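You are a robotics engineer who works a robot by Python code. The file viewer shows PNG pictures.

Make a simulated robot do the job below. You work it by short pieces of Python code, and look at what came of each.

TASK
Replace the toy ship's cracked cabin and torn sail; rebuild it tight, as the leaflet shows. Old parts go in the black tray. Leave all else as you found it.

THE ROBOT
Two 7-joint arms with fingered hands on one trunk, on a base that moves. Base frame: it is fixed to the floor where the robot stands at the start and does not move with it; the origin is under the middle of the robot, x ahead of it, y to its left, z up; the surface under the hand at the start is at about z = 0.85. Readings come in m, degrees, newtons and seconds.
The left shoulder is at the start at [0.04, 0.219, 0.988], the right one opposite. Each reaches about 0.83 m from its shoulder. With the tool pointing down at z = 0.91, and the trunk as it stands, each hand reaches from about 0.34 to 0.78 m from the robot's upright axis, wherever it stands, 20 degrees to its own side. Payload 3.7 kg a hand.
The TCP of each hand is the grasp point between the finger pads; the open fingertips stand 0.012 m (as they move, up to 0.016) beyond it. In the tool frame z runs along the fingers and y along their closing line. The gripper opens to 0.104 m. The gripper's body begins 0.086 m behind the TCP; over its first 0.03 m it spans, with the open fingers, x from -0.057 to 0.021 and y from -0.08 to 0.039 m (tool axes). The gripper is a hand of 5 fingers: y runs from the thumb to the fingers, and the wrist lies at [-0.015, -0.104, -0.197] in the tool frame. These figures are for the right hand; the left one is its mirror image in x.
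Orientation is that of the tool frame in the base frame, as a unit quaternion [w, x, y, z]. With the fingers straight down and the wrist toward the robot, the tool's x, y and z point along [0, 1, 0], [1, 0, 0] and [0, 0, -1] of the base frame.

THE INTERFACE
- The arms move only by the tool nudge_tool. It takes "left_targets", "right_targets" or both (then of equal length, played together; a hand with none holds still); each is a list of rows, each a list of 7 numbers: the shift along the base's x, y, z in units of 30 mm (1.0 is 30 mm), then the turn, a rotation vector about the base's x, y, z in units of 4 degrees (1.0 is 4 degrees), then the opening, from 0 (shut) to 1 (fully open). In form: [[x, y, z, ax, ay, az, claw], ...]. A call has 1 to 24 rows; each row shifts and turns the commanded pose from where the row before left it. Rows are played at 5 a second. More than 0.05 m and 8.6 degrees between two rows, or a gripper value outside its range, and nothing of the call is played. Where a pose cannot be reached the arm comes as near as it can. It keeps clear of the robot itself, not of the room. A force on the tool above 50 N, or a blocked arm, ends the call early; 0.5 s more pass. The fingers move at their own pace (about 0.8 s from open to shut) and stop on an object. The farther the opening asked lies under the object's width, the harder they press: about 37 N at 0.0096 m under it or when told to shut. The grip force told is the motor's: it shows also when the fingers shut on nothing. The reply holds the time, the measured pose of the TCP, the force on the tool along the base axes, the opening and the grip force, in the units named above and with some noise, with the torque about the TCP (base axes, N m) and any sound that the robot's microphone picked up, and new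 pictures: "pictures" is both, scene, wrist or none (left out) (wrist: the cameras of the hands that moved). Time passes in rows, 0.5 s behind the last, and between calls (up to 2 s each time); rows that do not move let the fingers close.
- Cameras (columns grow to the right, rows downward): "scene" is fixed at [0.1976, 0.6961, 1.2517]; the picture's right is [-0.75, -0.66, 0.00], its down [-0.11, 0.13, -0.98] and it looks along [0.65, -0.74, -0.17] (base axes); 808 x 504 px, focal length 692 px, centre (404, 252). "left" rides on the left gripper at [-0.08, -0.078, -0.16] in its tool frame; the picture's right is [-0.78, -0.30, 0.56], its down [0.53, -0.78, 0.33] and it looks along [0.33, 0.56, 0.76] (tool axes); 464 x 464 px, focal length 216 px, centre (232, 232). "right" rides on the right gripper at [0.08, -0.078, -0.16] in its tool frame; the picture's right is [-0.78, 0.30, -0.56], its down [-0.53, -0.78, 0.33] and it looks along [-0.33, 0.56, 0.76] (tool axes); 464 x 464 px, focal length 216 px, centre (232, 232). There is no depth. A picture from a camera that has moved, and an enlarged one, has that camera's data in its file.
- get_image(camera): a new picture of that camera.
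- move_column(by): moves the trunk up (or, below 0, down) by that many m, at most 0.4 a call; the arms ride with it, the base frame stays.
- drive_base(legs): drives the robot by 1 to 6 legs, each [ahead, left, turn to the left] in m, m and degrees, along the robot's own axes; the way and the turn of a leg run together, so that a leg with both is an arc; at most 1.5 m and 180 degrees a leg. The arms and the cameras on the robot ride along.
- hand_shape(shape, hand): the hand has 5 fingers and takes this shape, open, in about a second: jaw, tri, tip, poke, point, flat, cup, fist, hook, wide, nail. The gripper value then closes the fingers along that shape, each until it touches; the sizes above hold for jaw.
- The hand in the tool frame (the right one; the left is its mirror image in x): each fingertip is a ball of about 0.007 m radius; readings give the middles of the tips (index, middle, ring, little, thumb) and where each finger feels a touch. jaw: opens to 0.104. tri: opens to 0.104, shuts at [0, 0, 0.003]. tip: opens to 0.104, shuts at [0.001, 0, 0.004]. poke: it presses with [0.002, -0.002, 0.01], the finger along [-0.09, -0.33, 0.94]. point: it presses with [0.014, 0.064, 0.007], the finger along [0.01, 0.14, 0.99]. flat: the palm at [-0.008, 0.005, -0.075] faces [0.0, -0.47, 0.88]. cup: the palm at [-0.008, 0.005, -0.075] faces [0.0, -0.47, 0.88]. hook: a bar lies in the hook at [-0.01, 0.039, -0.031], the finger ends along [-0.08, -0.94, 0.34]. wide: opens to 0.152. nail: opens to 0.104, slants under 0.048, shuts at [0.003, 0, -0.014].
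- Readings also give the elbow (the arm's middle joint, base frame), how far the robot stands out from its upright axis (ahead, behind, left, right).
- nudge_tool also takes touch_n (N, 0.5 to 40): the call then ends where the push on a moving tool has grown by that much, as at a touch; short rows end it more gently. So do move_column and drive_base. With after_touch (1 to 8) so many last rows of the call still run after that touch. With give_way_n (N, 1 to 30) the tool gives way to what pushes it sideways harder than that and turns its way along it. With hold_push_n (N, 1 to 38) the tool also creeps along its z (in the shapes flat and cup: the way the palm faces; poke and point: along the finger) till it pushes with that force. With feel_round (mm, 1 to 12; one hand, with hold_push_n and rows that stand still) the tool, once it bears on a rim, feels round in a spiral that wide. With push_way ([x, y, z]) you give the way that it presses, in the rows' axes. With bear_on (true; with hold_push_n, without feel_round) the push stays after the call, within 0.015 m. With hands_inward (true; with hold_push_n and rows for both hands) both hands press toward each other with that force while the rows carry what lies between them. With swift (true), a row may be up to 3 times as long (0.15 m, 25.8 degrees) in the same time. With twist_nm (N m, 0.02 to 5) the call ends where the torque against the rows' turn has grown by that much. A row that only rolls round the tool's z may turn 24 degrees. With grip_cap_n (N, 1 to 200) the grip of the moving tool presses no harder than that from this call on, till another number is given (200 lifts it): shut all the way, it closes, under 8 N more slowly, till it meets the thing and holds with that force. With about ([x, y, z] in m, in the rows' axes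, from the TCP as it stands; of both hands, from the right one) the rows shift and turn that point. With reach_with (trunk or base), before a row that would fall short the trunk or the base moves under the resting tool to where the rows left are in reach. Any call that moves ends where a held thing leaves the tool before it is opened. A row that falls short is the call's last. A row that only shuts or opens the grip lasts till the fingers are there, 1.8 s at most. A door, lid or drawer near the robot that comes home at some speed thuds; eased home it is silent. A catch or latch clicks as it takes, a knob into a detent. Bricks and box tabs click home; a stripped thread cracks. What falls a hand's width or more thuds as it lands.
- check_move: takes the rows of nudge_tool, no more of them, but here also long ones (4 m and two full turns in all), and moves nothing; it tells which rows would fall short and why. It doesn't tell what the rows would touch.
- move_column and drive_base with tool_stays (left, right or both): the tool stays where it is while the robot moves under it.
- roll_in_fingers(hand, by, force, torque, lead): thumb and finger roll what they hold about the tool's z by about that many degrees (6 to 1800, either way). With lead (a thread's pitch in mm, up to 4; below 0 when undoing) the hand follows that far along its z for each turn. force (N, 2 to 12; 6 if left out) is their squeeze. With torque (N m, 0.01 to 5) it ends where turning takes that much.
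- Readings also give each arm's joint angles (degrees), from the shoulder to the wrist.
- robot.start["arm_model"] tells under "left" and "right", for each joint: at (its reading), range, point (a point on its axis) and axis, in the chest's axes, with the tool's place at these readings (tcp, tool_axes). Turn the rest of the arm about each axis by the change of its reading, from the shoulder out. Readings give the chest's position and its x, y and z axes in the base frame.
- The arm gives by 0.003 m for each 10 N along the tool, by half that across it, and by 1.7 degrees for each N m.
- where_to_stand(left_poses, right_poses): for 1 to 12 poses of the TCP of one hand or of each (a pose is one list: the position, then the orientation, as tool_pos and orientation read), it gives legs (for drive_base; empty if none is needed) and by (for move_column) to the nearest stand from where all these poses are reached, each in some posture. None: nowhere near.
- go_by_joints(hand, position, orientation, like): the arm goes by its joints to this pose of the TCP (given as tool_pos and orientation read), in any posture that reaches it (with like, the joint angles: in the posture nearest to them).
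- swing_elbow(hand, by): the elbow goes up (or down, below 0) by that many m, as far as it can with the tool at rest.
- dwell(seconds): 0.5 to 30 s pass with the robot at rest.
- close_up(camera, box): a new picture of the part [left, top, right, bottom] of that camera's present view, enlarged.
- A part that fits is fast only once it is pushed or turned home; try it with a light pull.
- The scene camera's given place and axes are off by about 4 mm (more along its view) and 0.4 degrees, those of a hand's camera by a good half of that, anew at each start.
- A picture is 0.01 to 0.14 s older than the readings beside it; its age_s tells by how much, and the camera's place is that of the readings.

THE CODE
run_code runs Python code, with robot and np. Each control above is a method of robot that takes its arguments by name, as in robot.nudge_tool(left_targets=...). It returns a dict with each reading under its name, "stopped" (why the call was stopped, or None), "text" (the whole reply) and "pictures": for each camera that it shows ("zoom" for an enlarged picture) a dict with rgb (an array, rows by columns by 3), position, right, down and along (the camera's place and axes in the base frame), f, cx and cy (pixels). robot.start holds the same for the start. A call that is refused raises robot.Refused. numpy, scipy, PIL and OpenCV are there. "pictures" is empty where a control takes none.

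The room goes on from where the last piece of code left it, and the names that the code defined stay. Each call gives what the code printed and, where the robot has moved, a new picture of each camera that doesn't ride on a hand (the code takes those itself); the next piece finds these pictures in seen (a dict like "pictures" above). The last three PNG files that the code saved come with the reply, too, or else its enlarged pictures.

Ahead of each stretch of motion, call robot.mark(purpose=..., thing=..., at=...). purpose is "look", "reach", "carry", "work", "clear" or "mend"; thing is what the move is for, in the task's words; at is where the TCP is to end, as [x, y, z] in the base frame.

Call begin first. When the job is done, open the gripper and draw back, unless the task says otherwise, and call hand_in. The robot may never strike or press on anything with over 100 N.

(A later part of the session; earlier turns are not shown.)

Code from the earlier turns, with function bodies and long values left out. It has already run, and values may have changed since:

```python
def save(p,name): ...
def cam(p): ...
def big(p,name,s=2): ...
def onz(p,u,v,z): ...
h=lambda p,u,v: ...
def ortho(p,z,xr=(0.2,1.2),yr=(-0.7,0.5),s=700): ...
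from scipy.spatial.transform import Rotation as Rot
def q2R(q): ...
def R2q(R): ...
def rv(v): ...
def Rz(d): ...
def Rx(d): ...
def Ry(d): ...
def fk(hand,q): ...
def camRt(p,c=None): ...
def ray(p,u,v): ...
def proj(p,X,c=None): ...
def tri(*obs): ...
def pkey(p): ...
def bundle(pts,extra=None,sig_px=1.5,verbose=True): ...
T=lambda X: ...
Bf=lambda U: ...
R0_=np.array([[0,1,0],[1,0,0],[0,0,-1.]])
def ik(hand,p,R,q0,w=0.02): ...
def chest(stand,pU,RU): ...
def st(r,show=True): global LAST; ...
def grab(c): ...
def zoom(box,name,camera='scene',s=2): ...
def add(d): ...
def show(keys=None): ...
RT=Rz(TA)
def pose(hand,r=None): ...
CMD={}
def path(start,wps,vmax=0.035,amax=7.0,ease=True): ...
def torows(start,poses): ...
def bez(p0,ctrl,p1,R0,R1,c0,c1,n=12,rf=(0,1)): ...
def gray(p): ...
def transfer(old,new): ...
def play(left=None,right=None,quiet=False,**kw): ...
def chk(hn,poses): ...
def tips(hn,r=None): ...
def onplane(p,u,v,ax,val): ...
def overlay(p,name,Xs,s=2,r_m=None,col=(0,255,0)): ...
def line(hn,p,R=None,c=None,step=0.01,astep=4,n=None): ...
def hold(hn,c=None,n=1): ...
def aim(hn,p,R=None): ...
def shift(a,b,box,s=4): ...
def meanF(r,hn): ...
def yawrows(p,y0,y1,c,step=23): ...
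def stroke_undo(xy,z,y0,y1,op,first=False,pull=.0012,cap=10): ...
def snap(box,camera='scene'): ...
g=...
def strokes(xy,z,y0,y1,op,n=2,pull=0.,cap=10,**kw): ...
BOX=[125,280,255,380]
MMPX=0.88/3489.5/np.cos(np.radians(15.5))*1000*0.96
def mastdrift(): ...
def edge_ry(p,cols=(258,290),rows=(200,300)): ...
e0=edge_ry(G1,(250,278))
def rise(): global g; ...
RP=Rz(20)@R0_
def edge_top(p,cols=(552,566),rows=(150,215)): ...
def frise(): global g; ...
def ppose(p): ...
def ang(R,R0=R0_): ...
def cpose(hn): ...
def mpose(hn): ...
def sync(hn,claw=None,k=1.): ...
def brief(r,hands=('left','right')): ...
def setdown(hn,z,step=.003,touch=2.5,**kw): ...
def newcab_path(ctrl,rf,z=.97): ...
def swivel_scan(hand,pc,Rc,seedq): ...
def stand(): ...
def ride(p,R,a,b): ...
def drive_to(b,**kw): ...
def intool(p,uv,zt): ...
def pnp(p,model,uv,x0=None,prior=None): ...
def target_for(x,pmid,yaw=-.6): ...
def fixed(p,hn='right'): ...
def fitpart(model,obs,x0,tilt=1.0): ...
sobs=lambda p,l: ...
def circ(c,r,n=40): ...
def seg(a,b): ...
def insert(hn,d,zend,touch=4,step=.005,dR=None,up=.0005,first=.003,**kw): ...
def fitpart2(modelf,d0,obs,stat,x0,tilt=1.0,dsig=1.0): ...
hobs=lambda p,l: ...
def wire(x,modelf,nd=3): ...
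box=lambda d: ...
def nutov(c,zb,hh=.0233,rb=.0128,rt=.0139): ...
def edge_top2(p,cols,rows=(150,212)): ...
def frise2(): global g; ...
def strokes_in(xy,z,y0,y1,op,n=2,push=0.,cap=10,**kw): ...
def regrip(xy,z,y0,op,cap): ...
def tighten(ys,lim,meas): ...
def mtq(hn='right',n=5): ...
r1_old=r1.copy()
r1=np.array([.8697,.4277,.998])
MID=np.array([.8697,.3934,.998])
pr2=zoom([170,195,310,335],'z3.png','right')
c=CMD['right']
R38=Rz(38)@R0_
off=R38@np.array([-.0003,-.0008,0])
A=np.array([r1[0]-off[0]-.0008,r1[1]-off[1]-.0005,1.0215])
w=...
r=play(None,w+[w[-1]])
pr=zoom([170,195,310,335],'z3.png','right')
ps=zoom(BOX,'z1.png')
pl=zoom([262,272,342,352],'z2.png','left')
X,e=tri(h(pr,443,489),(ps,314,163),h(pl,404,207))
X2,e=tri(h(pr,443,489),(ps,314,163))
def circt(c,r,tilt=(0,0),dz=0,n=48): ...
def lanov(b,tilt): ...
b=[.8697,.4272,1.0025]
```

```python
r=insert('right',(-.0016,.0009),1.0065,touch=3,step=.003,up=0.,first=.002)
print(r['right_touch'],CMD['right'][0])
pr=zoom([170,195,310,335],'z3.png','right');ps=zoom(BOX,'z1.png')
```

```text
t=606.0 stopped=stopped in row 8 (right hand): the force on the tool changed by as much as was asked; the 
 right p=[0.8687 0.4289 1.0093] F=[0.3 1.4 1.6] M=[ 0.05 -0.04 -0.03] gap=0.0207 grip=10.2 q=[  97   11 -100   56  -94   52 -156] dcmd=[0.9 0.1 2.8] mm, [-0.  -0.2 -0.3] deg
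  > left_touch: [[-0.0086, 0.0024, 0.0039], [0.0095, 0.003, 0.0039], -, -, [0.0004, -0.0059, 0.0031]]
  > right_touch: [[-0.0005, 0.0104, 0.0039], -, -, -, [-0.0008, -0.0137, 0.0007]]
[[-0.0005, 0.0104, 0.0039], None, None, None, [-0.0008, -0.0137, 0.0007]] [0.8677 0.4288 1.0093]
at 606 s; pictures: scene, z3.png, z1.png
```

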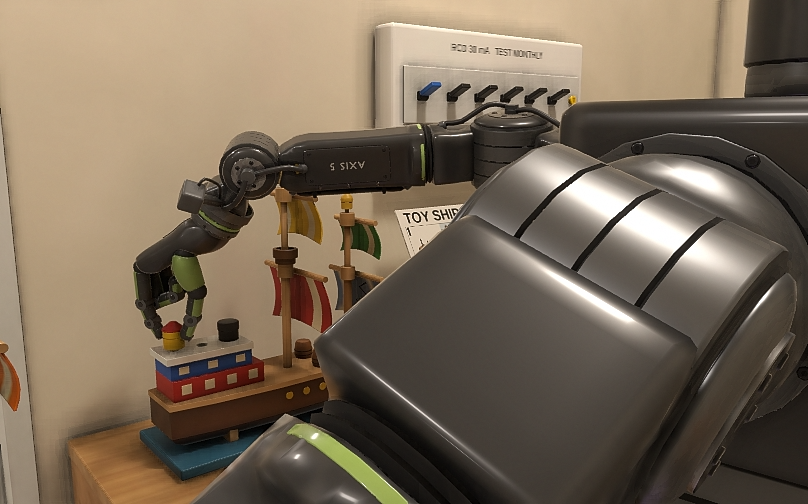

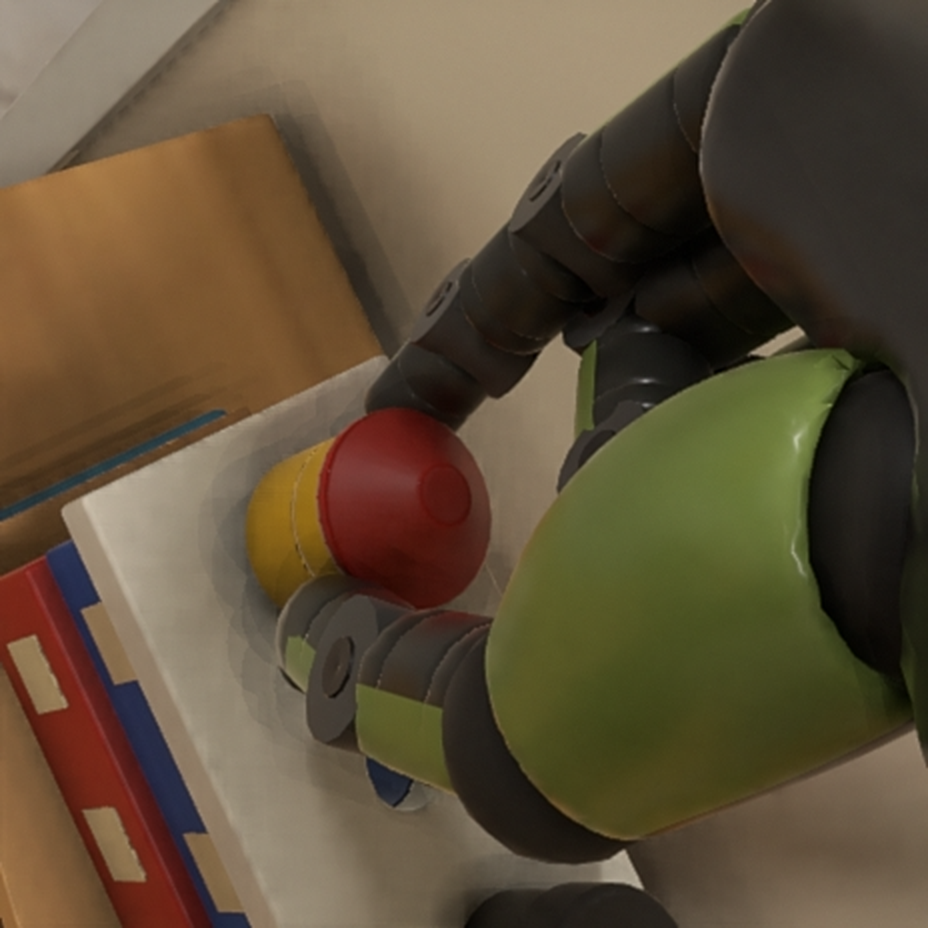

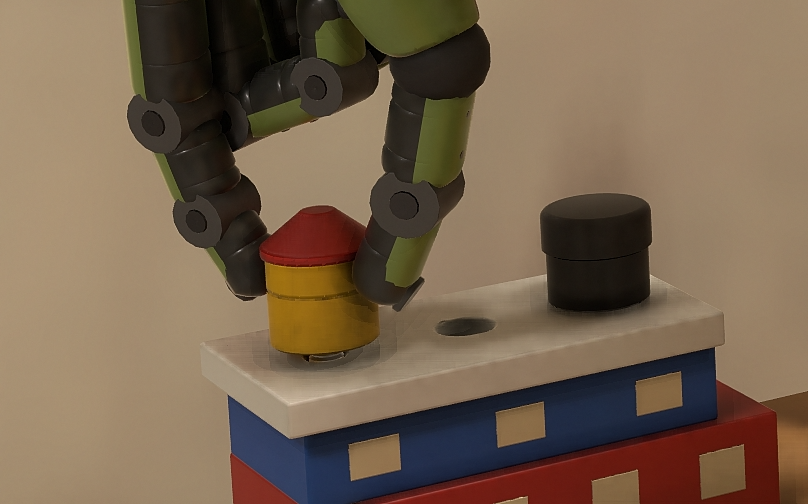

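```python
print(e0,MMPX)
def intool(p,u,v,zt,hn='right'):
    pm,Rm=mpose(hn);o,d=ray(p,u,v);o=Rm.T@(T(o)-pm);d=Rm.T@T(d);return o+d*(zt-o[2])/d[2]
for zt in (-.001,-.0025,-.004): print(zt,(intool(pr,405/2,508/2,zt)*1000).round(1), (intool(pr,445/2,494/2,zt-.0105)*1000).round(1))
d=proj(ps,Bf([r1[0],r1[1],1.007]))-proj(ps,Bf([r1_old[0],r1_old[1],1.007]));print(d)
def rise2():
    global g
    g=snap(BOX);return (e0+d_sh[1]-edge_ry(g,(250+int(round(d_sh[0])),278+int(round(d_sh[0]))),(170,310)))*MMPX
d_sh=d
print(rise2(),rise2())
X,e=tri(h(pr,445,494),(ps,317,209));print('top',T(X).round(4),e,mpose('right')[0])
```

```text
277.76585794642176 0.25123502576171186
-0.001 [-2.2  0.7 -1. ] [ -1.6   0.2 -11.5]
-0.0025 [-1.4 -0.  -2.5] [ -0.8  -0.6 -13. ]
-0.004 [-0.6 -0.8 -4. ] [  0.1  -1.4 -14.5]
[30.4067  2.7468]
3.5586818665174698 3.561683708759855
top [0.869  0.4278 1.0217] [0.1, 0.1] [0.8687 0.4289 1.0093]
at 606 s; pictures: 565_zoom.png, 566_zoom.png
```

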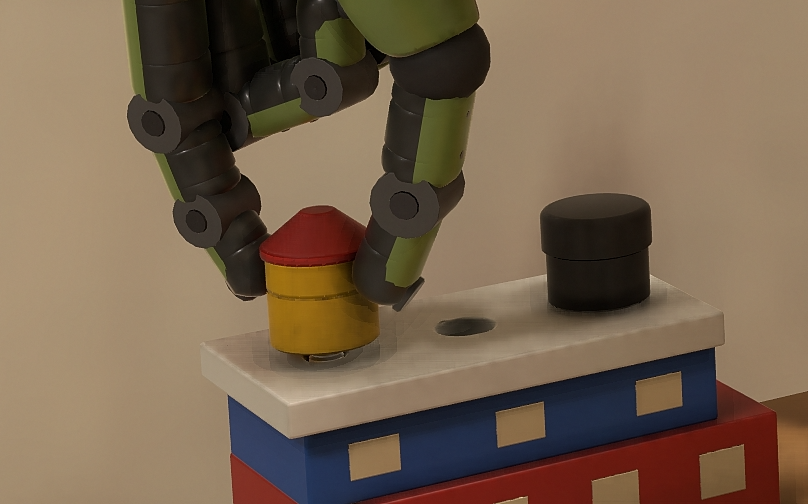

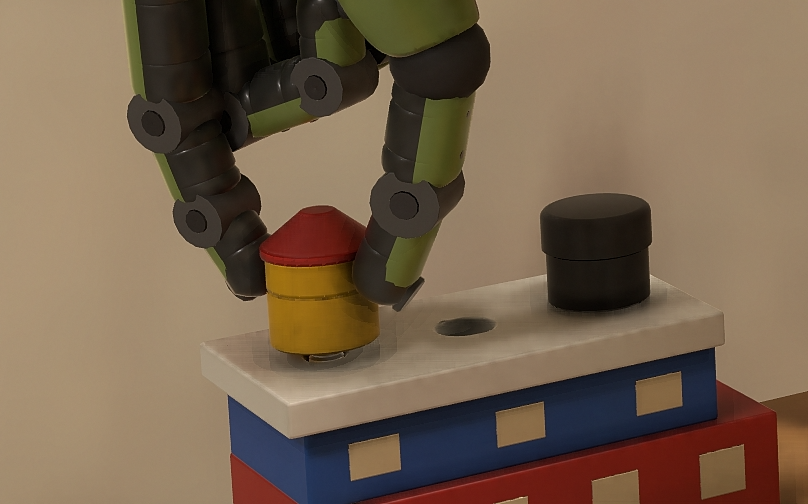

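```python
AX=np.array([.8686,.4273]);OFF=np.array([-.0002,-.0013,0])
def lp(y,z): 
    R=Rz(y)@R0_;return np.array([AX[0],AX[1],z])-R@OFF,R
def yr(y0,y1,z0,z1,c,step=22):
    n=int(np.ceil(abs(y1-y0)/step-1e-9));return [(*lp(y0+(y1-y0)*k/n,z0+(z1-z0)*k/n),c) for k in range(1,n+1)]
def curyaw(): return np.degrees(Rot.from_matrix(CMD['right'][1]@R0_.T).as_rotvec()[2])
def strokes2(z,y0,y1,op,n,cap=10,sink=.00022,**kw):
    w=[];y=curyaw();pc=CMD['right'][0]
    for k in range(n):
        w+=[(pc,Rz(y)@R0_,op)]+yr(y,y0,z,z,op)+[(*lp(y0,z),op),(*lp(y0,z),0.)]+yr(y0,y1,z,z-sink,0.)
        z-=sink;w+=[(*lp(y1,z),0.)];y=y1;pc=w[-1][0]
    return w,z
robot.mark(purpose='work',thing='lantern',at=[float(x) for x in Bf([r1[0],r1[1],1.005])])
w=yr(38,-24,1.009,1.0085,0.)+[(*lp(-24,1.0085),0.)]
chk('right',w)
r=play(None,w,grip_cap_n=10);print(r['right_touch'])
ps=zoom(BOX,'z1.png');pr=zoom([170,195,310,335],'z3.png','right')
```

```text
right 4 rows: every row is in reach
Traceback (most recent call last):
  File "code112", line 17, in <module>
    r=play(None,w,grip_cap_n=10);print(r['right_touch'])
  File "code20", line 12, in play
    r=st(robot.nudge_tool(**{k:v[i:i+24] for k,v in rows.items()},pictures='none',**kw),False)
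         ~~~~~~~~~~~~~~~~^^^^^^^^^^^^^^^^^^^^^^^^^^^^^^^^^^^^^^^^^^^^^^^^^^^^^^^^^^^^^^
Refused: row 1 steps farther than a row can; nothing moved
at 606 s; pictures: scene
```

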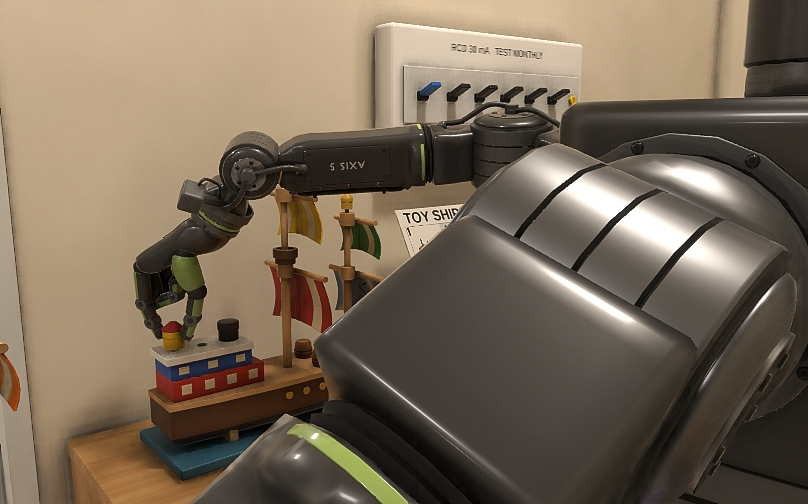

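```python
p=np.array([.8688,.4283,1.0088])
w=[(p,R38,0.)]+yawrows(p,38,-24,0.)+[(p,Rz(-24)@R0_,0.)]
r=play(None,w,quiet=True,grip_cap_n=10);print(r['stopped'],RT.T@r['right_wrist_force'],r['right_ft_torque'],r['right_touch'],r['right_finger_gap'])
XY=np.array([.8697,.4277])
r=regrip(XY,1.0068,38,.345,10);print(r['stopped'],RT.T@r['right_wrist_force'],r['right_ft_torque'],r['right_touch'],r['right_finger_gap'],r['right_fingertips'][0],r['right_fingertips'][4])
print('rise',rise2())
ps=zoom(BOX,'z1.png');pr=zoom([170,195,310,335],'z3.png','right')
```

```text
None [-0.481  -1.3033  3.    ] [-0.01, -0.01, 0.04] [[-0.0012, 0.0109, 0.0042], None, None, None, [-0.0004, -0.0136, 0.0023]] 0.0193
None [ 1.5586  2.1026 -0.2   ] [0.01, -0.01, 0.05] [[0.0002, 0.0099, 0.0046], None, None, None, [0.0003, -0.0149, 0.0026]] 0.0193 [0.0003, 0.0145, 0.0038] [0.0004, -0.0212, 0.0032]
rise 3.3564430274089636
at 612 s; pictures: scene, z1.png, z3.png
```

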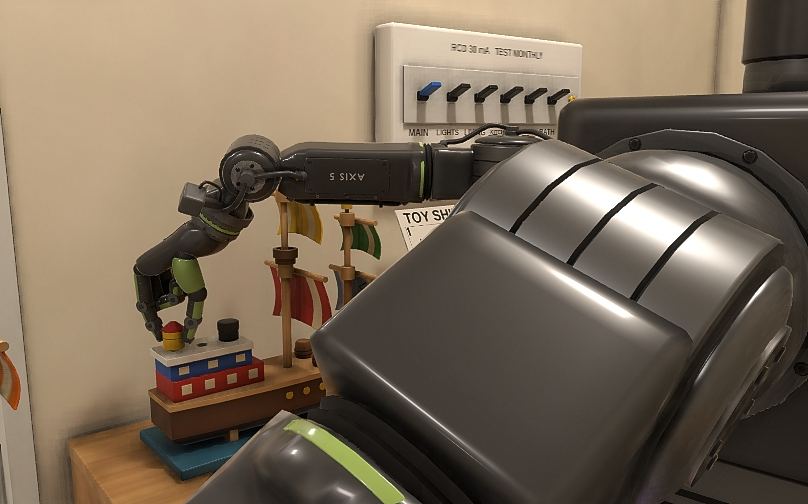

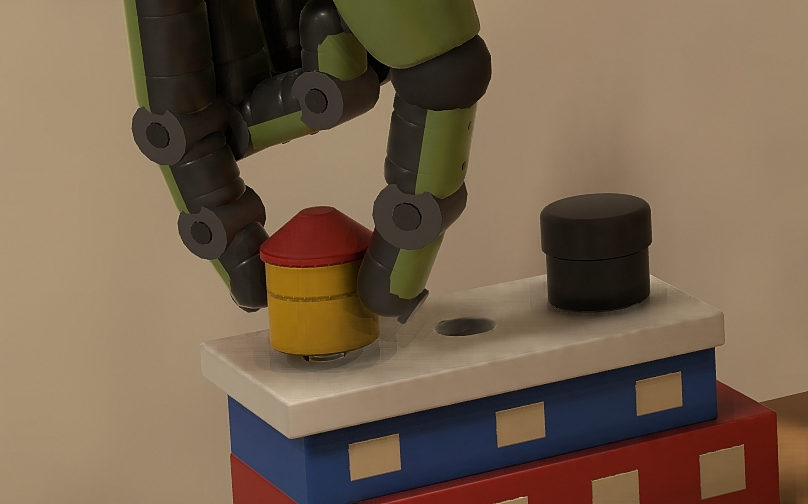

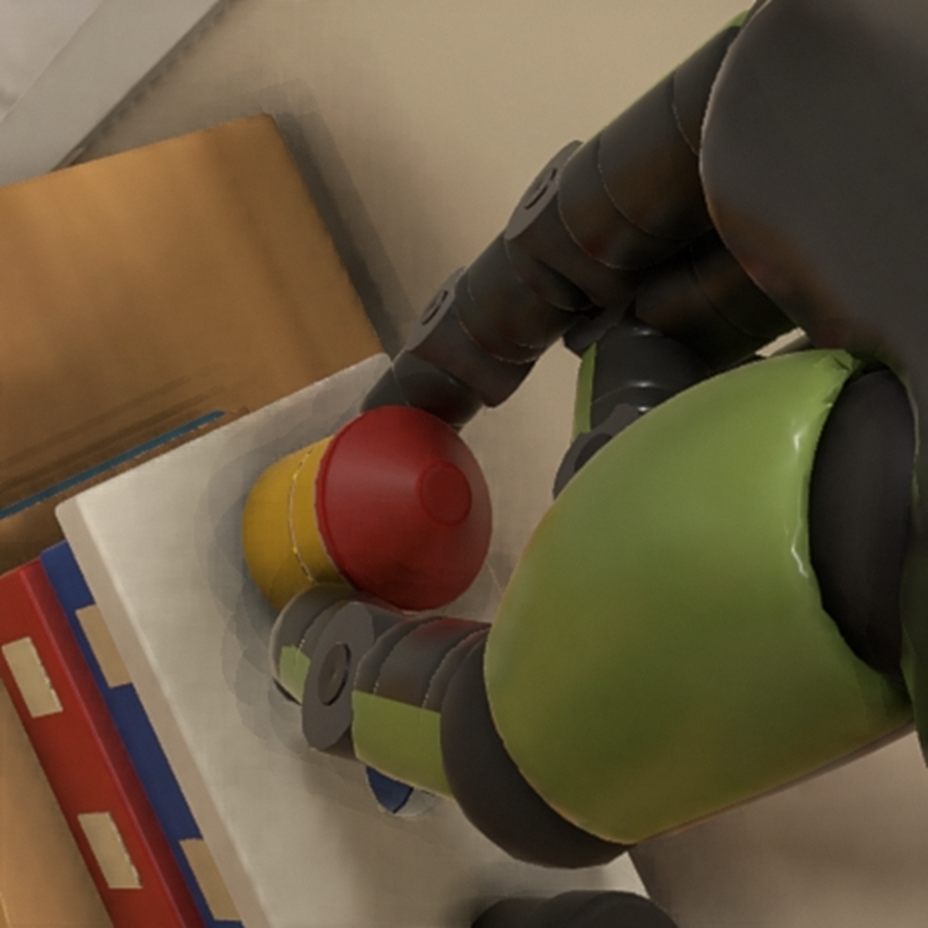

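```python
def turn_regrip(xy,z,n,y0=38,y1=-24,op=.345,cap=10):
    w=[];pc=CMD['right'][0]
    for k in range(n):
        z-=.0002;p=np.array([xy[0],xy[1],z])
        w+=yawrows(pc,y0,y1,0.)+[(pc,Rz(y1)@R0_,0.),(pc,Rz(y1)@R0_,op),(p,Rz(y1)@R0_,op)]+yawrows(p,y1,y0,op)+[(p,Rz(y0)@R0_,op),(p,Rz(y0)@R0_,0.)]
        pc=p
    return play(None,w,quiet=True,grip_cap_n=cap)
hh=3.356
for i in range(3):
    r=turn_regrip(XY,1.0034+hh/1000,2)
    h2=rise2();print(r['clock'],r['stopped'],(RT.T@r['right_wrist_force']).round(1),r['right_finger_gap'],r['right_fingertips'][0],r['right_fingertips'][4],'rise %.2f'%h2,T(np.array(r['right_elbow'])).round(3),r['left_finger_gap'])
    ok=r['stopped'] is None and .3<hh-h2<.55;hh=h2
    if not ok: break
ps=zoom(BOX,'z1.png')
```

```text
620.6 None [0.2 0.6 0.3] 0.0199 [0.0003, 0.0156, 0.0044] [0.0004, -0.0212, 0.0032] rise 3.03 [0.616 0.116 1.195] 0.0001
629.5 None [-0.2 -0.  -0.6] 0.0222 [0.0003, 0.0156, 0.0044] [0.0001, -0.0194, 0.0026] rise 2.63 [0.612 0.119 1.196] 0.0001
638.9 None [-0.4 -1.5  0.7] 0.0218 [0.0003, 0.015, 0.0046] [0.0001, -0.0193, 0.003] rise 2.26 [0.614 0.118 1.196] 0.0001
at 639 s; pictures: scene, z1.png
```

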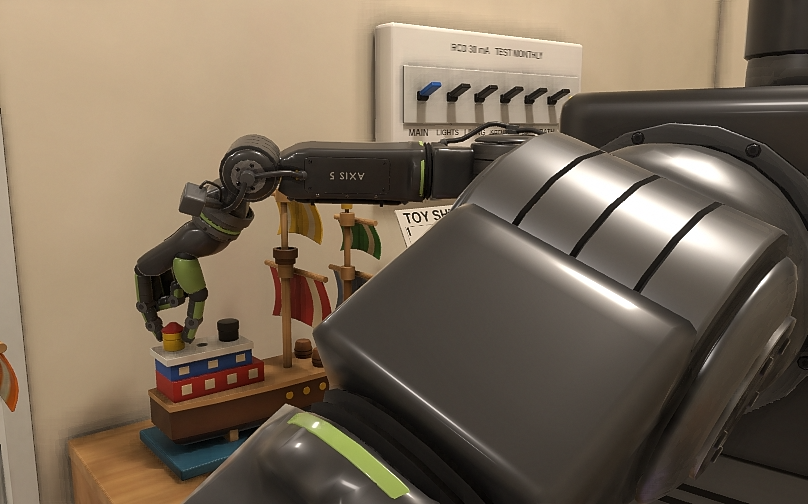

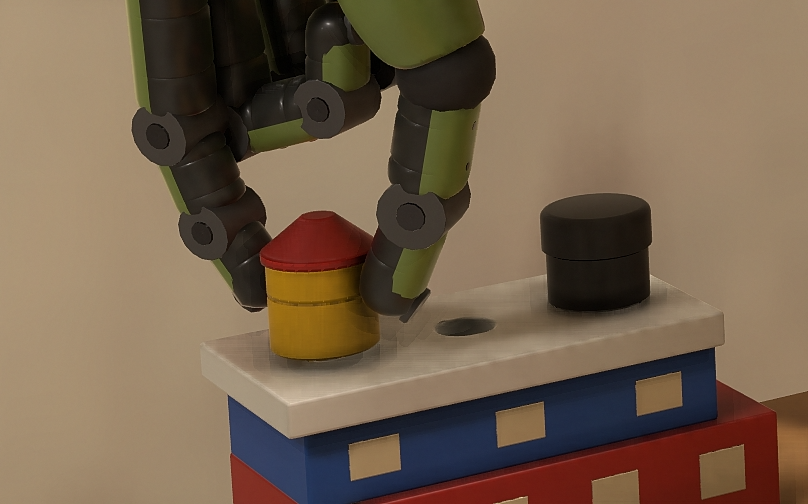

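```python
for i in range(5):
    r=turn_regrip(XY,1.0034+hh/1000,2)
    h2=rise2();print(r['clock'],r['stopped'],(RT.T@r['right_wrist_force']).round(1),r['right_finger_gap'],r['right_fingertips'][0],r['right_fingertips'][4],'rise %.2f'%h2,T(np.array(r['right_elbow'])).round(3),r['left_finger_gap'])
    ok=r['stopped'] is None and .28<hh-h2<.55;hh=h2
    if not ok or hh<.55: break
ps=zoom(BOX,'z1.png');pr=zoom([170,195,310,335],'z3.png','right')
```

```text
647.1 None [ 1.3  0.  -0.1] 0.0226 [0.0003, 0.015, 0.0046] [-0.0003, -0.0211, 0.0028] rise 1.85 [0.615 0.12  1.192] 0.0001
655.8 None [-0.9  0.1  0.3] 0.0203 [0.0003, 0.015, 0.0046] [-0.0005, -0.0201, 0.003] rise 1.50 [0.615 0.118 1.194] 0.0001
664.4 None [-0.4 -0.6 -1.1] 0.0193 [0.0002, 0.0139, 0.0041] [-0.0005, -0.0201, 0.003] rise 1.09 [0.616 0.12  1.193] 0.0001
673.2 None [0.5 0.6 1.1] 0.0193 [0.0007, 0.0147, 0.0045] [-0.0005, -0.0201, 0.003] rise 0.75 [0.618 0.114 1.195] 0.0001
681.8 None [ 0.6  0.4 -0.1] 0.0201 [0.0007, 0.0147, 0.0045] [-0.0005, -0.0201, 0.003] rise 0.33 [0.612 0.116 1.195] 0.0001
at 682 s; pictures: scene, z1.png, z3.png
```

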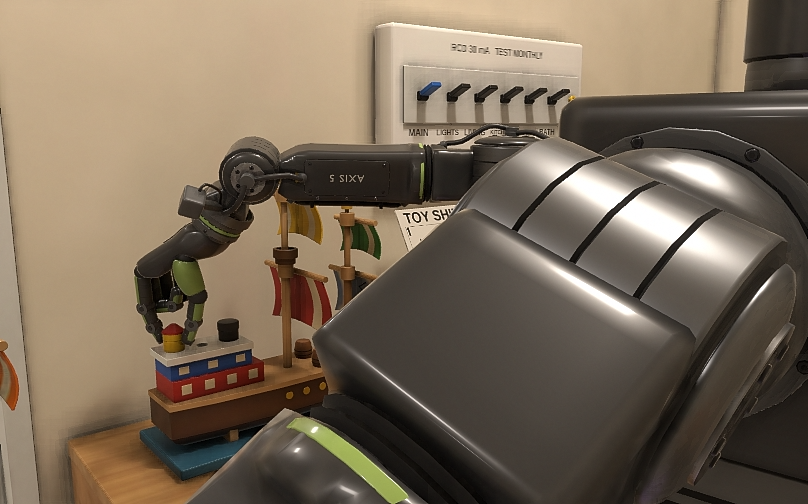

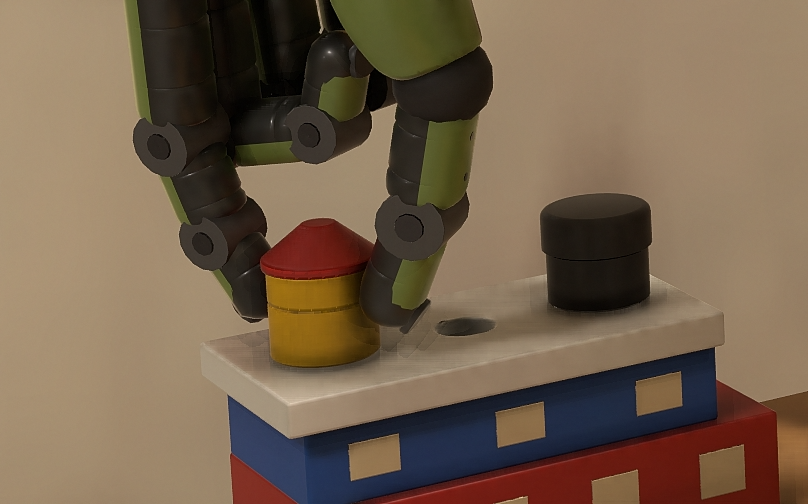

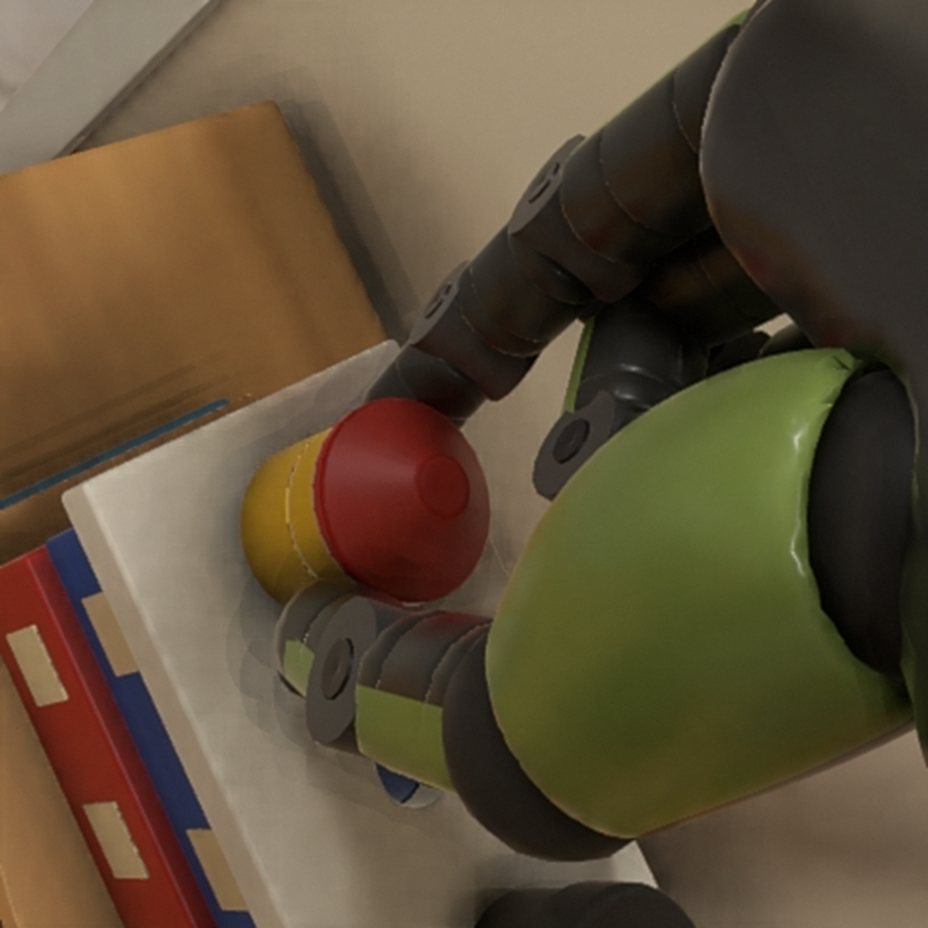

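```python
def stroke_meas(xy,z,cap,y0=38,ys=(17,-4,-24),op=.345):
    pc=CMD['right'][0]
    r=play(None,[(pc,Rz(y)@R0_,0.) for y in ys],quiet=True,grip_cap_n=cap)
    print(' end',r['stopped'],'Mz',r['right_ft_torque'][2],(RT.T@r['right_wrist_force']).round(1),r['right_finger_gap'],r['right_fingertips'][0],r['right_fingertips'][4],[l for l in r['text'].split('\n') if 'sound' in l or 'hear' in l])
    r=regrip(xy,z,y0,op,cap)
    h2=rise2();print(r['clock'],r['stopped'],(RT.T@r['right_wrist_force']).round(1),r['right_finger_gap'],'rise %.3f %.3f'%(h2,rise2()))
    return h2
hh=stroke_meas(XY,1.0034,10)
ps=zoom(BOX,'z1.png')
```

```text
end None Mz 0.08 [-2.9 -3.9 -0.1] 0.0193 [0.0007, 0.0147, 0.0045] [-0.0023, -0.0191, 0.0034] []
687.0 None [ 0.3 -0.8  0.7] 0.0193 rise 0.164 0.163
at 687 s; pictures: scene, z1.png
```

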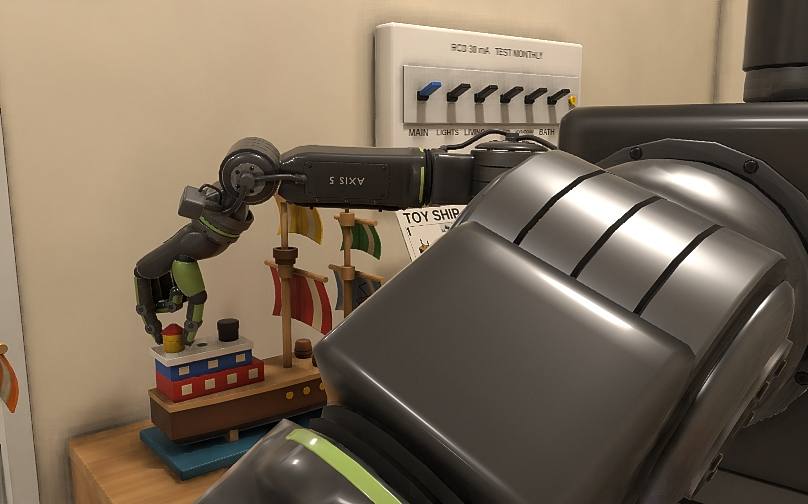

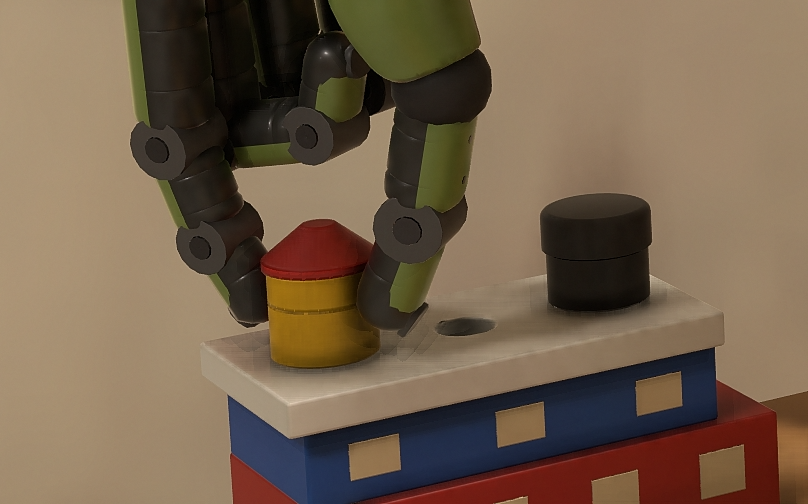

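```python
pc=CMD['right'][0]
for y in (26,14,4):
    r=play(None,[(pc,Rz(y)@R0_,0.)],quiet=True,grip_cap_n=14)
    F=CMD['right'][1].T@RT.T@np.array(r['right_wrist_force'])
    try: h2=rise2()
    except Exception: h2=np.nan
    print(y,r['stopped'],'Mz',r['right_ft_torque'][2],'Ftool',F.round(1),r['right_finger_gap'],r['right_fingertips'][0],r['right_fingertips'][4],'h %.3f'%h2,[l for l in r['text'].split('\n') if 'sound' in l or 'hear' in l])
    if r['stopped'] or abs(F[0])>3.5 or r['right_ft_torque'][2]>.11: break
ps=zoom(BOX,'z1.png')
```

```text
26 None Mz 0.04 Ftool [ 1.   0.7 -1.3] 0.0181 [0.0009, 0.0144, 0.0041] [0.0004, -0.0205, 0.003] h 0.071 []
14 None Mz -0.02 Ftool [-1.  -1.2 -0.5] 0.018 [0.0009, 0.0144, 0.0041] [-0.0015, -0.0203, 0.0032] h 0.047 []
4 None Mz 0.05 Ftool [-2.6  1.4  0. ] 0.0175 [0.0009, 0.0144, 0.0041] [0.0002, -0.0198, 0.0031] h 0.024 []
at 689 s; pictures: scene, z1.png
```

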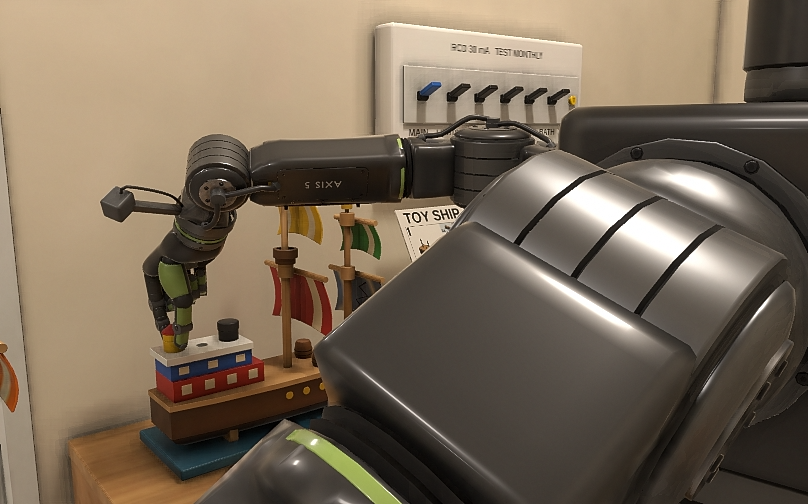

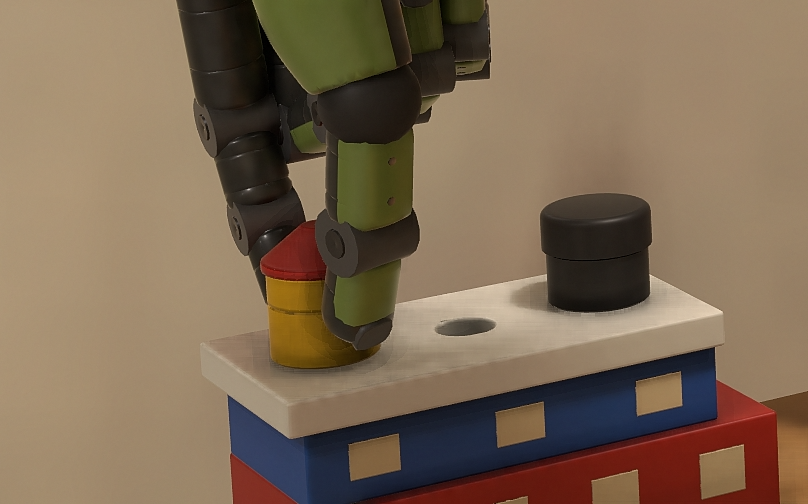

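```python
XY=np.array([.8697,.4271])
def snug(ys,cap,lim=.11,fx=3.5):
    pc=CMD['right'][0]
    for y in ys:
        r=play(None,[(pc,Rz(y)@R0_,0.)],quiet=True,grip_cap_n=cap)
        F=CMD['right'][1].T@RT.T@np.array(r['right_wrist_force'])
        try: h2=(rise2()+rise2())/2
        except Exception: h2=np.nan
        print(y,r['stopped'],'Mz',r['right_ft_torque'][2],'Ftool',F.round(1),r['right_finger_gap'],r['right_fingertips'][0],r['right_fingertips'][4],'h %.3f'%h2,[l for l in r['text'].split('\n') if 'sound' in l or 'hear' in l])
        if r['stopped'] or abs(F[0])>fx or r['right_ft_torque'][2]>lim: break
r=regrip(XY,1.0032,38,.345,14);print((RT.T@r['right_wrist_force']).round(1),r['right_ft_torque'],rise2(),rise2())
snug((27,16,5),14)
ps=zoom(BOX,'z1.png')
```

```text
[ 1.1 -0.6 -0.5] [0.0, 0.0, 0.0] 0.03460073520188014 0.0345956716975871
27 None Mz 0.03 Ftool [-0.5 -1.3 -0.4] 0.021 [-0.0004, 0.0137, 0.0029] [-0.0004, -0.0209, 0.0031] h 0.011 []
16 None Mz 0.03 Ftool [-2.  -0.8  0.1] 0.0209 [-0.0004, 0.0137, 0.0029] [-0.0004, -0.0209, 0.0031] h -0.017 []
5 None Mz 0.01 Ftool [-3.1 -0.  -0.7] 0.0207 [0.0008, 0.0156, 0.0031] [-0.0014, -0.0189, 0.0029] h -0.056 []
at 695 s; pictures: scene, z1.png
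```

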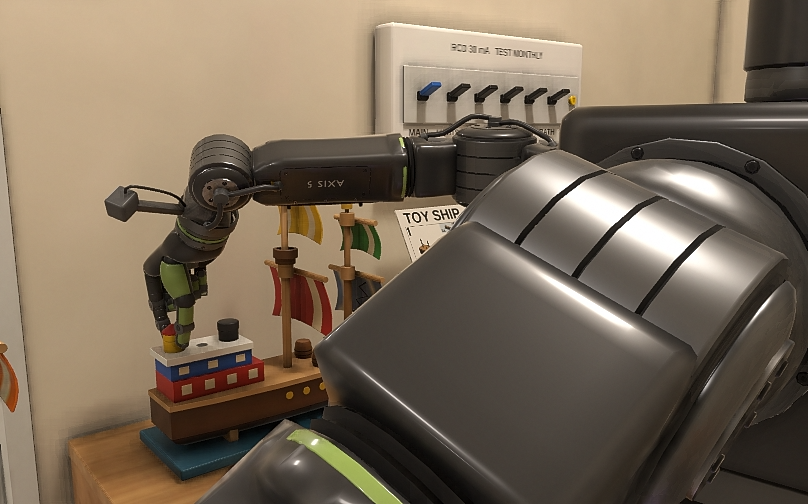

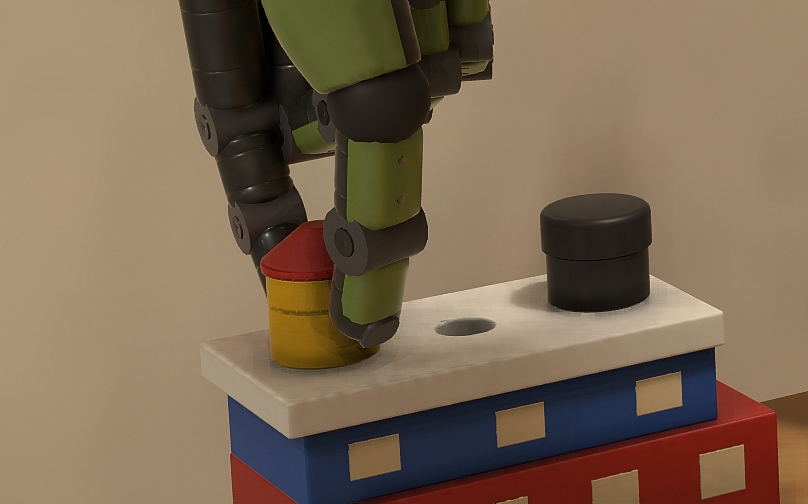

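```python
def snug2(ys,cap,y0=38,dl=.0022,lim=.10,fx=3.5):
    o=np.array([0,-dl,0]);z=CMD['right'][0][2]
    for y in ys:
        p=np.array([XY[0],XY[1],z])+(Rz(y0)@R0_-Rz(y)@R0_)@o
        r=play(None,[(p,Rz(y)@R0_,0.)],quiet=True,grip_cap_n=cap)
        F=CMD['right'][1].T@RT.T@np.array(r['right_wrist_force'])
        try: h2=rise2()
        except Exception: h2=np.nan
        print(y,r['stopped'],'Mz',r['right_ft_torque'][2],'Ftool',F.round(1),r['right_finger_gap'],r['right_fingertips'][0],r['right_fingertips'][4],'h %.3f'%h2,[l for l in r['text'].split('\n') if 'sound' in l or 'hear' in l])
        if r['stopped'] or abs(F[0])>fx or r['right_ft_torque'][2]>lim: break
snug2((-3,-11,-19,-25),14)
r=regrip(XY,1.0032,38,.345,14);print((RT.T@r['right_wrist_force']).round(1),r['right_ft_torque'],rise2(),rise2())
ps=zoom(BOX,'z1.png')
```

```text
-3 None Mz 0.04 Ftool [-4.2 -2.4 -0.4] 0.0206 [0.0016, 0.0138, 0.0023] [-0.0014, -0.0197, 0.0028] h -0.082 []
[ 1.1 -0.2 -0.4] [-0.02, -0.04, 0.06] -0.11984496310375377 -0.1206486604828237
at 700 s; pictures: scene, z1.png
```

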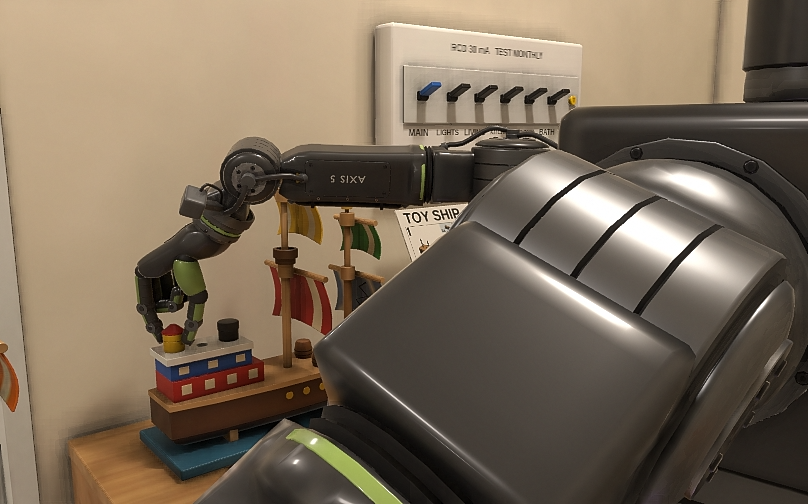

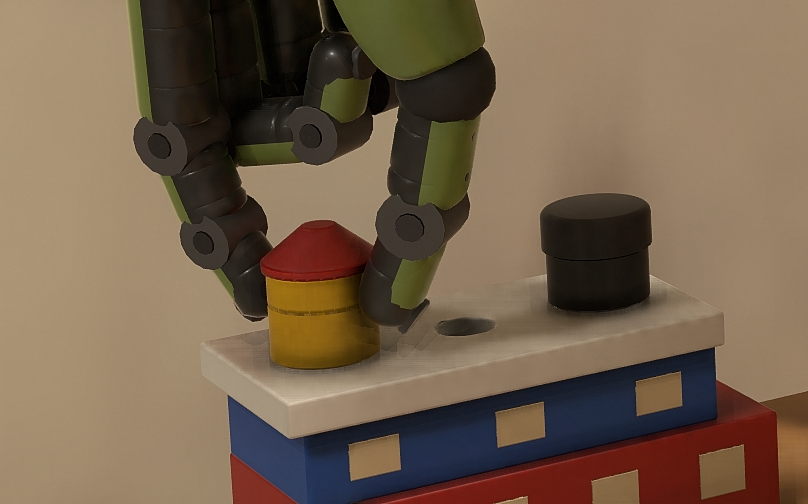

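```python
snug2((30,22,14,6),14,fx=4.5,lim=.11)
ps=zoom(BOX,'z1.png')
```

```text
30 None Mz 0.02 Ftool [ 0.4 -0.3 -0.5] 0.0209 [0.0001, 0.0147, 0.004] [-0.0008, -0.0191, 0.0027] h -0.160 []
22 None Mz 0.03 Ftool [ 0.4 -0.  -1. ] 0.0209 [0.0001, 0.0147, 0.004] [-0.0008, -0.0191, 0.0027] h -0.191 []
14 None Mz 0.0 Ftool [-0.2 -0.5 -0.9] 0.0207 [0.0001, 0.0147, 0.004] [-0.001, -0.0192, 0.0031] h -0.220 []
6 None Mz 0.03 Ftool [ 0.5 -0.2  0.9] 0.0204 [0.0001, 0.0147, 0.004] [-0.001, -0.0192, 0.0031] h -0.229 []
at 702 s; pictures: scene, z1.png
```

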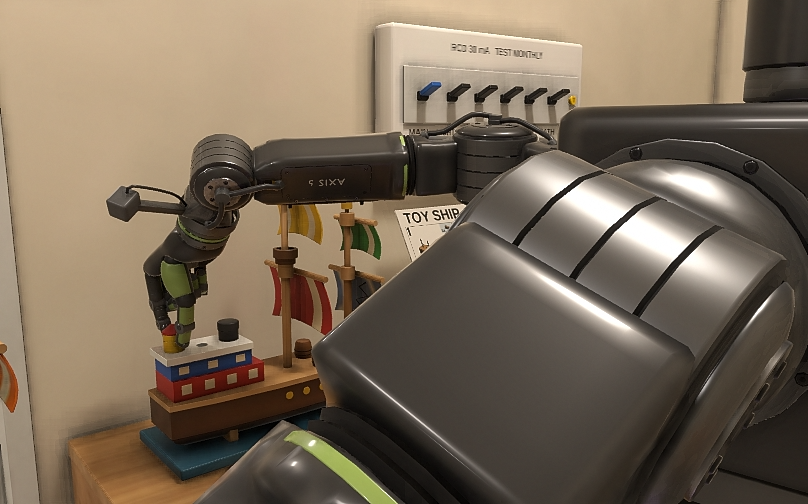

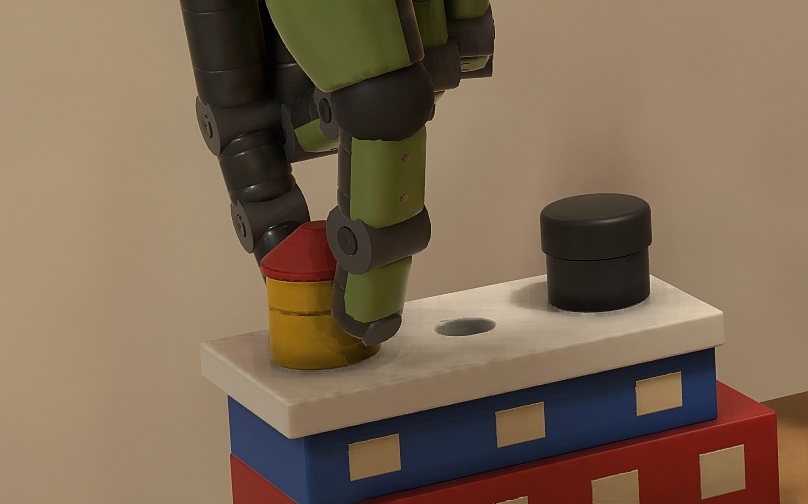

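```python
snug2((-2,-10,-18,-24),14,fx=4.,lim=.11)
ps=zoom(BOX,'z1.png')
```

```text
-2 None Mz 0.03 Ftool [-1.5 -1.2  0. ] 0.0203 [0.0001, 0.0147, 0.004] [0.0004, -0.019, 0.0034] h -0.252 []
-10 None Mz 0.02 Ftool [ 0.2 -1.9 -0.6] 0.0203 [0.0001, 0.0147, 0.004] [0.0011, -0.0185, 0.0028] h -0.272 []
-18 None Mz 0.03 Ftool [-2.3 -1.4 -0.2] 0.0202 [0.0001, 0.0147, 0.004] [-0.0002, -0.0186, 0.0023] h nan []
-24 None Mz 0.01 Ftool [-2.4 -1.  -1.2] 0.0203 [0.0009, 0.0144, 0.003] [-0.0002, -0.0186, 0.0023] h nan []
at 705 s; pictures: scene, z1.png
```

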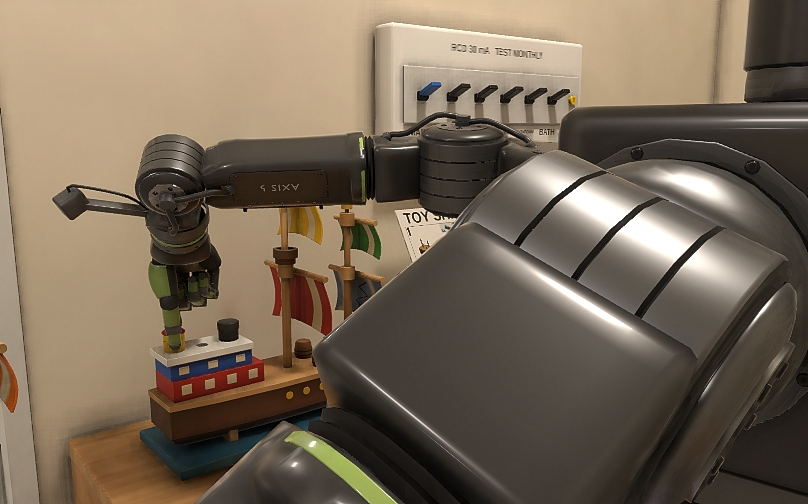

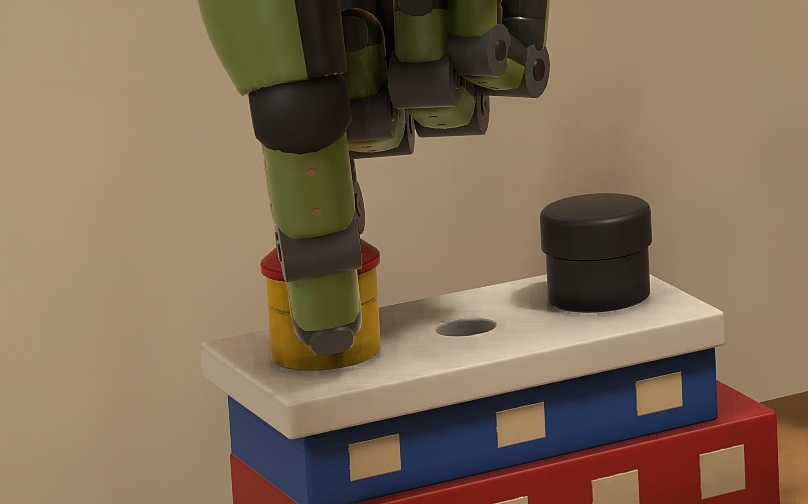

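```python
psA=ps
r=regrip(XY,1.0031,38,.345,14);print((RT.T@r['right_wrist_force']).round(1),r['right_ft_torque'],rise2(),rise2())
snug2((30,22,14,6,-2,-10),14,fx=4.,lim=.11)
ps=zoom(BOX,'z1.png')
```

```text
[0.8 1.2 0.1] [0.0, 0.01, -0.02] -0.29694566229013813 -0.2979253877889817
30 None Mz 0.08 Ftool [ 0.7  1.1 -0.1] 0.0215 [0.0009, 0.0144, 0.003] [-0.0012, -0.019, 0.0021] h -0.310 []
22 None Mz 0.02 Ftool [ 0.2  0.6 -0.5] 0.0205 [0.0009, 0.0144, 0.003] [-0.0007, -0.0195, 0.002] h -0.355 []
14 None Mz 0.06 Ftool [-0.1  0.2 -0.3] 0.0204 [0.0009, 0.0144, 0.003] [-0.0011, -0.0181, 0.0025] h -0.429 []
6 None Mz 0.03 Ftool [ 1.1 -1.5 -0.2] 0.0204 [-0.0005, 0.0136, 0.0031] [-0.0001, -0.0204, 0.0033] h -0.456 []
-2 None Mz 0.07 Ftool [ 0.1 -0.7  0.1] 0.0203 [-0.0005, 0.0136, 0.0031] [-0.0002, -0.0191, 0.0028] h -0.486 []
-10 None Mz 0.07 Ftool [-1.2 -1.4 -0.4] 0.0203 [-0.0005, 0.0136, 0.0031] [-0.0011, -0.0203, 0.0027] h -0.493 []
at 712 s; pictures: scene, z1.png
```

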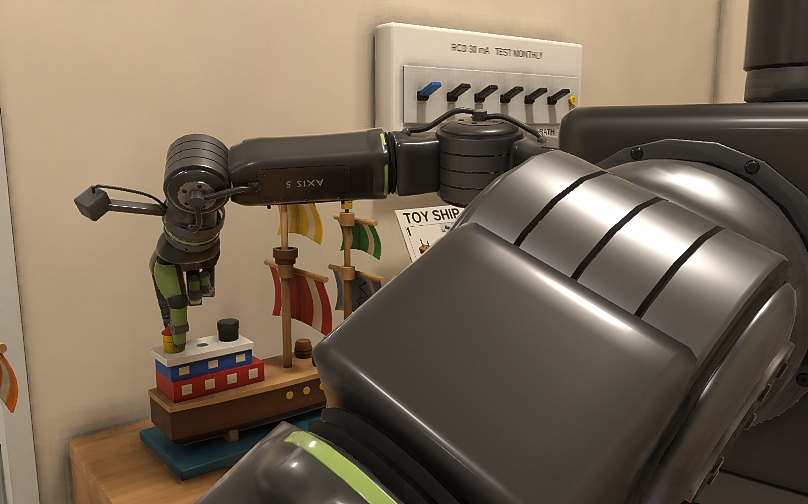

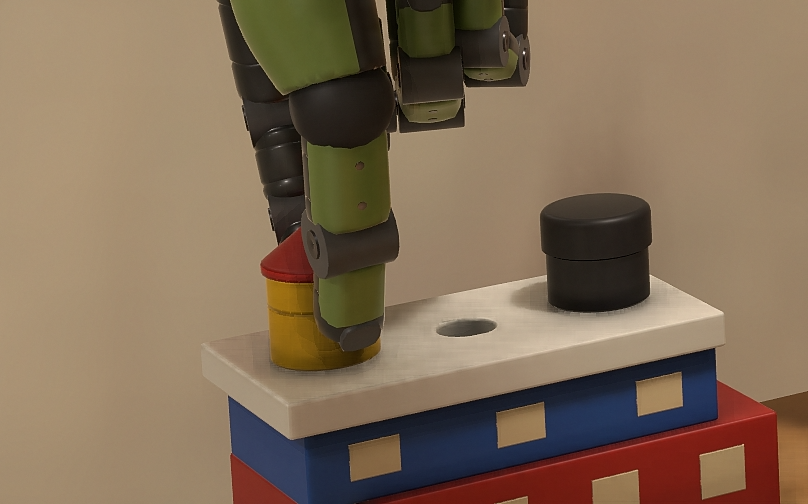

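```python
snug2((-17,-24),14,fx=4.,lim=.12)
print(mtq(n=3))
ps=zoom(BOX,'z1.png')
```

```text
-17 None Mz 0.04 Ftool [-1.9 -2.3 -0.4] 0.0202 [-0.0005, 0.0136, 0.0031] [-0.0028, -0.0194, 0.0025] h -0.467 []
-24 None Mz 0.08 Ftool [-2.6 -1.9 -1.2] 0.0185 [0.0007, 0.014, 0.0042] [-0.0028, -0.0194, 0.0025] h nan []
(array([-0.015,  0.008,  0.097]), array([0.014, 0.006, 0.012]), array([-3.8, -2.9,  1. ]))
at 715 s; pictures: scene, z1.png
```

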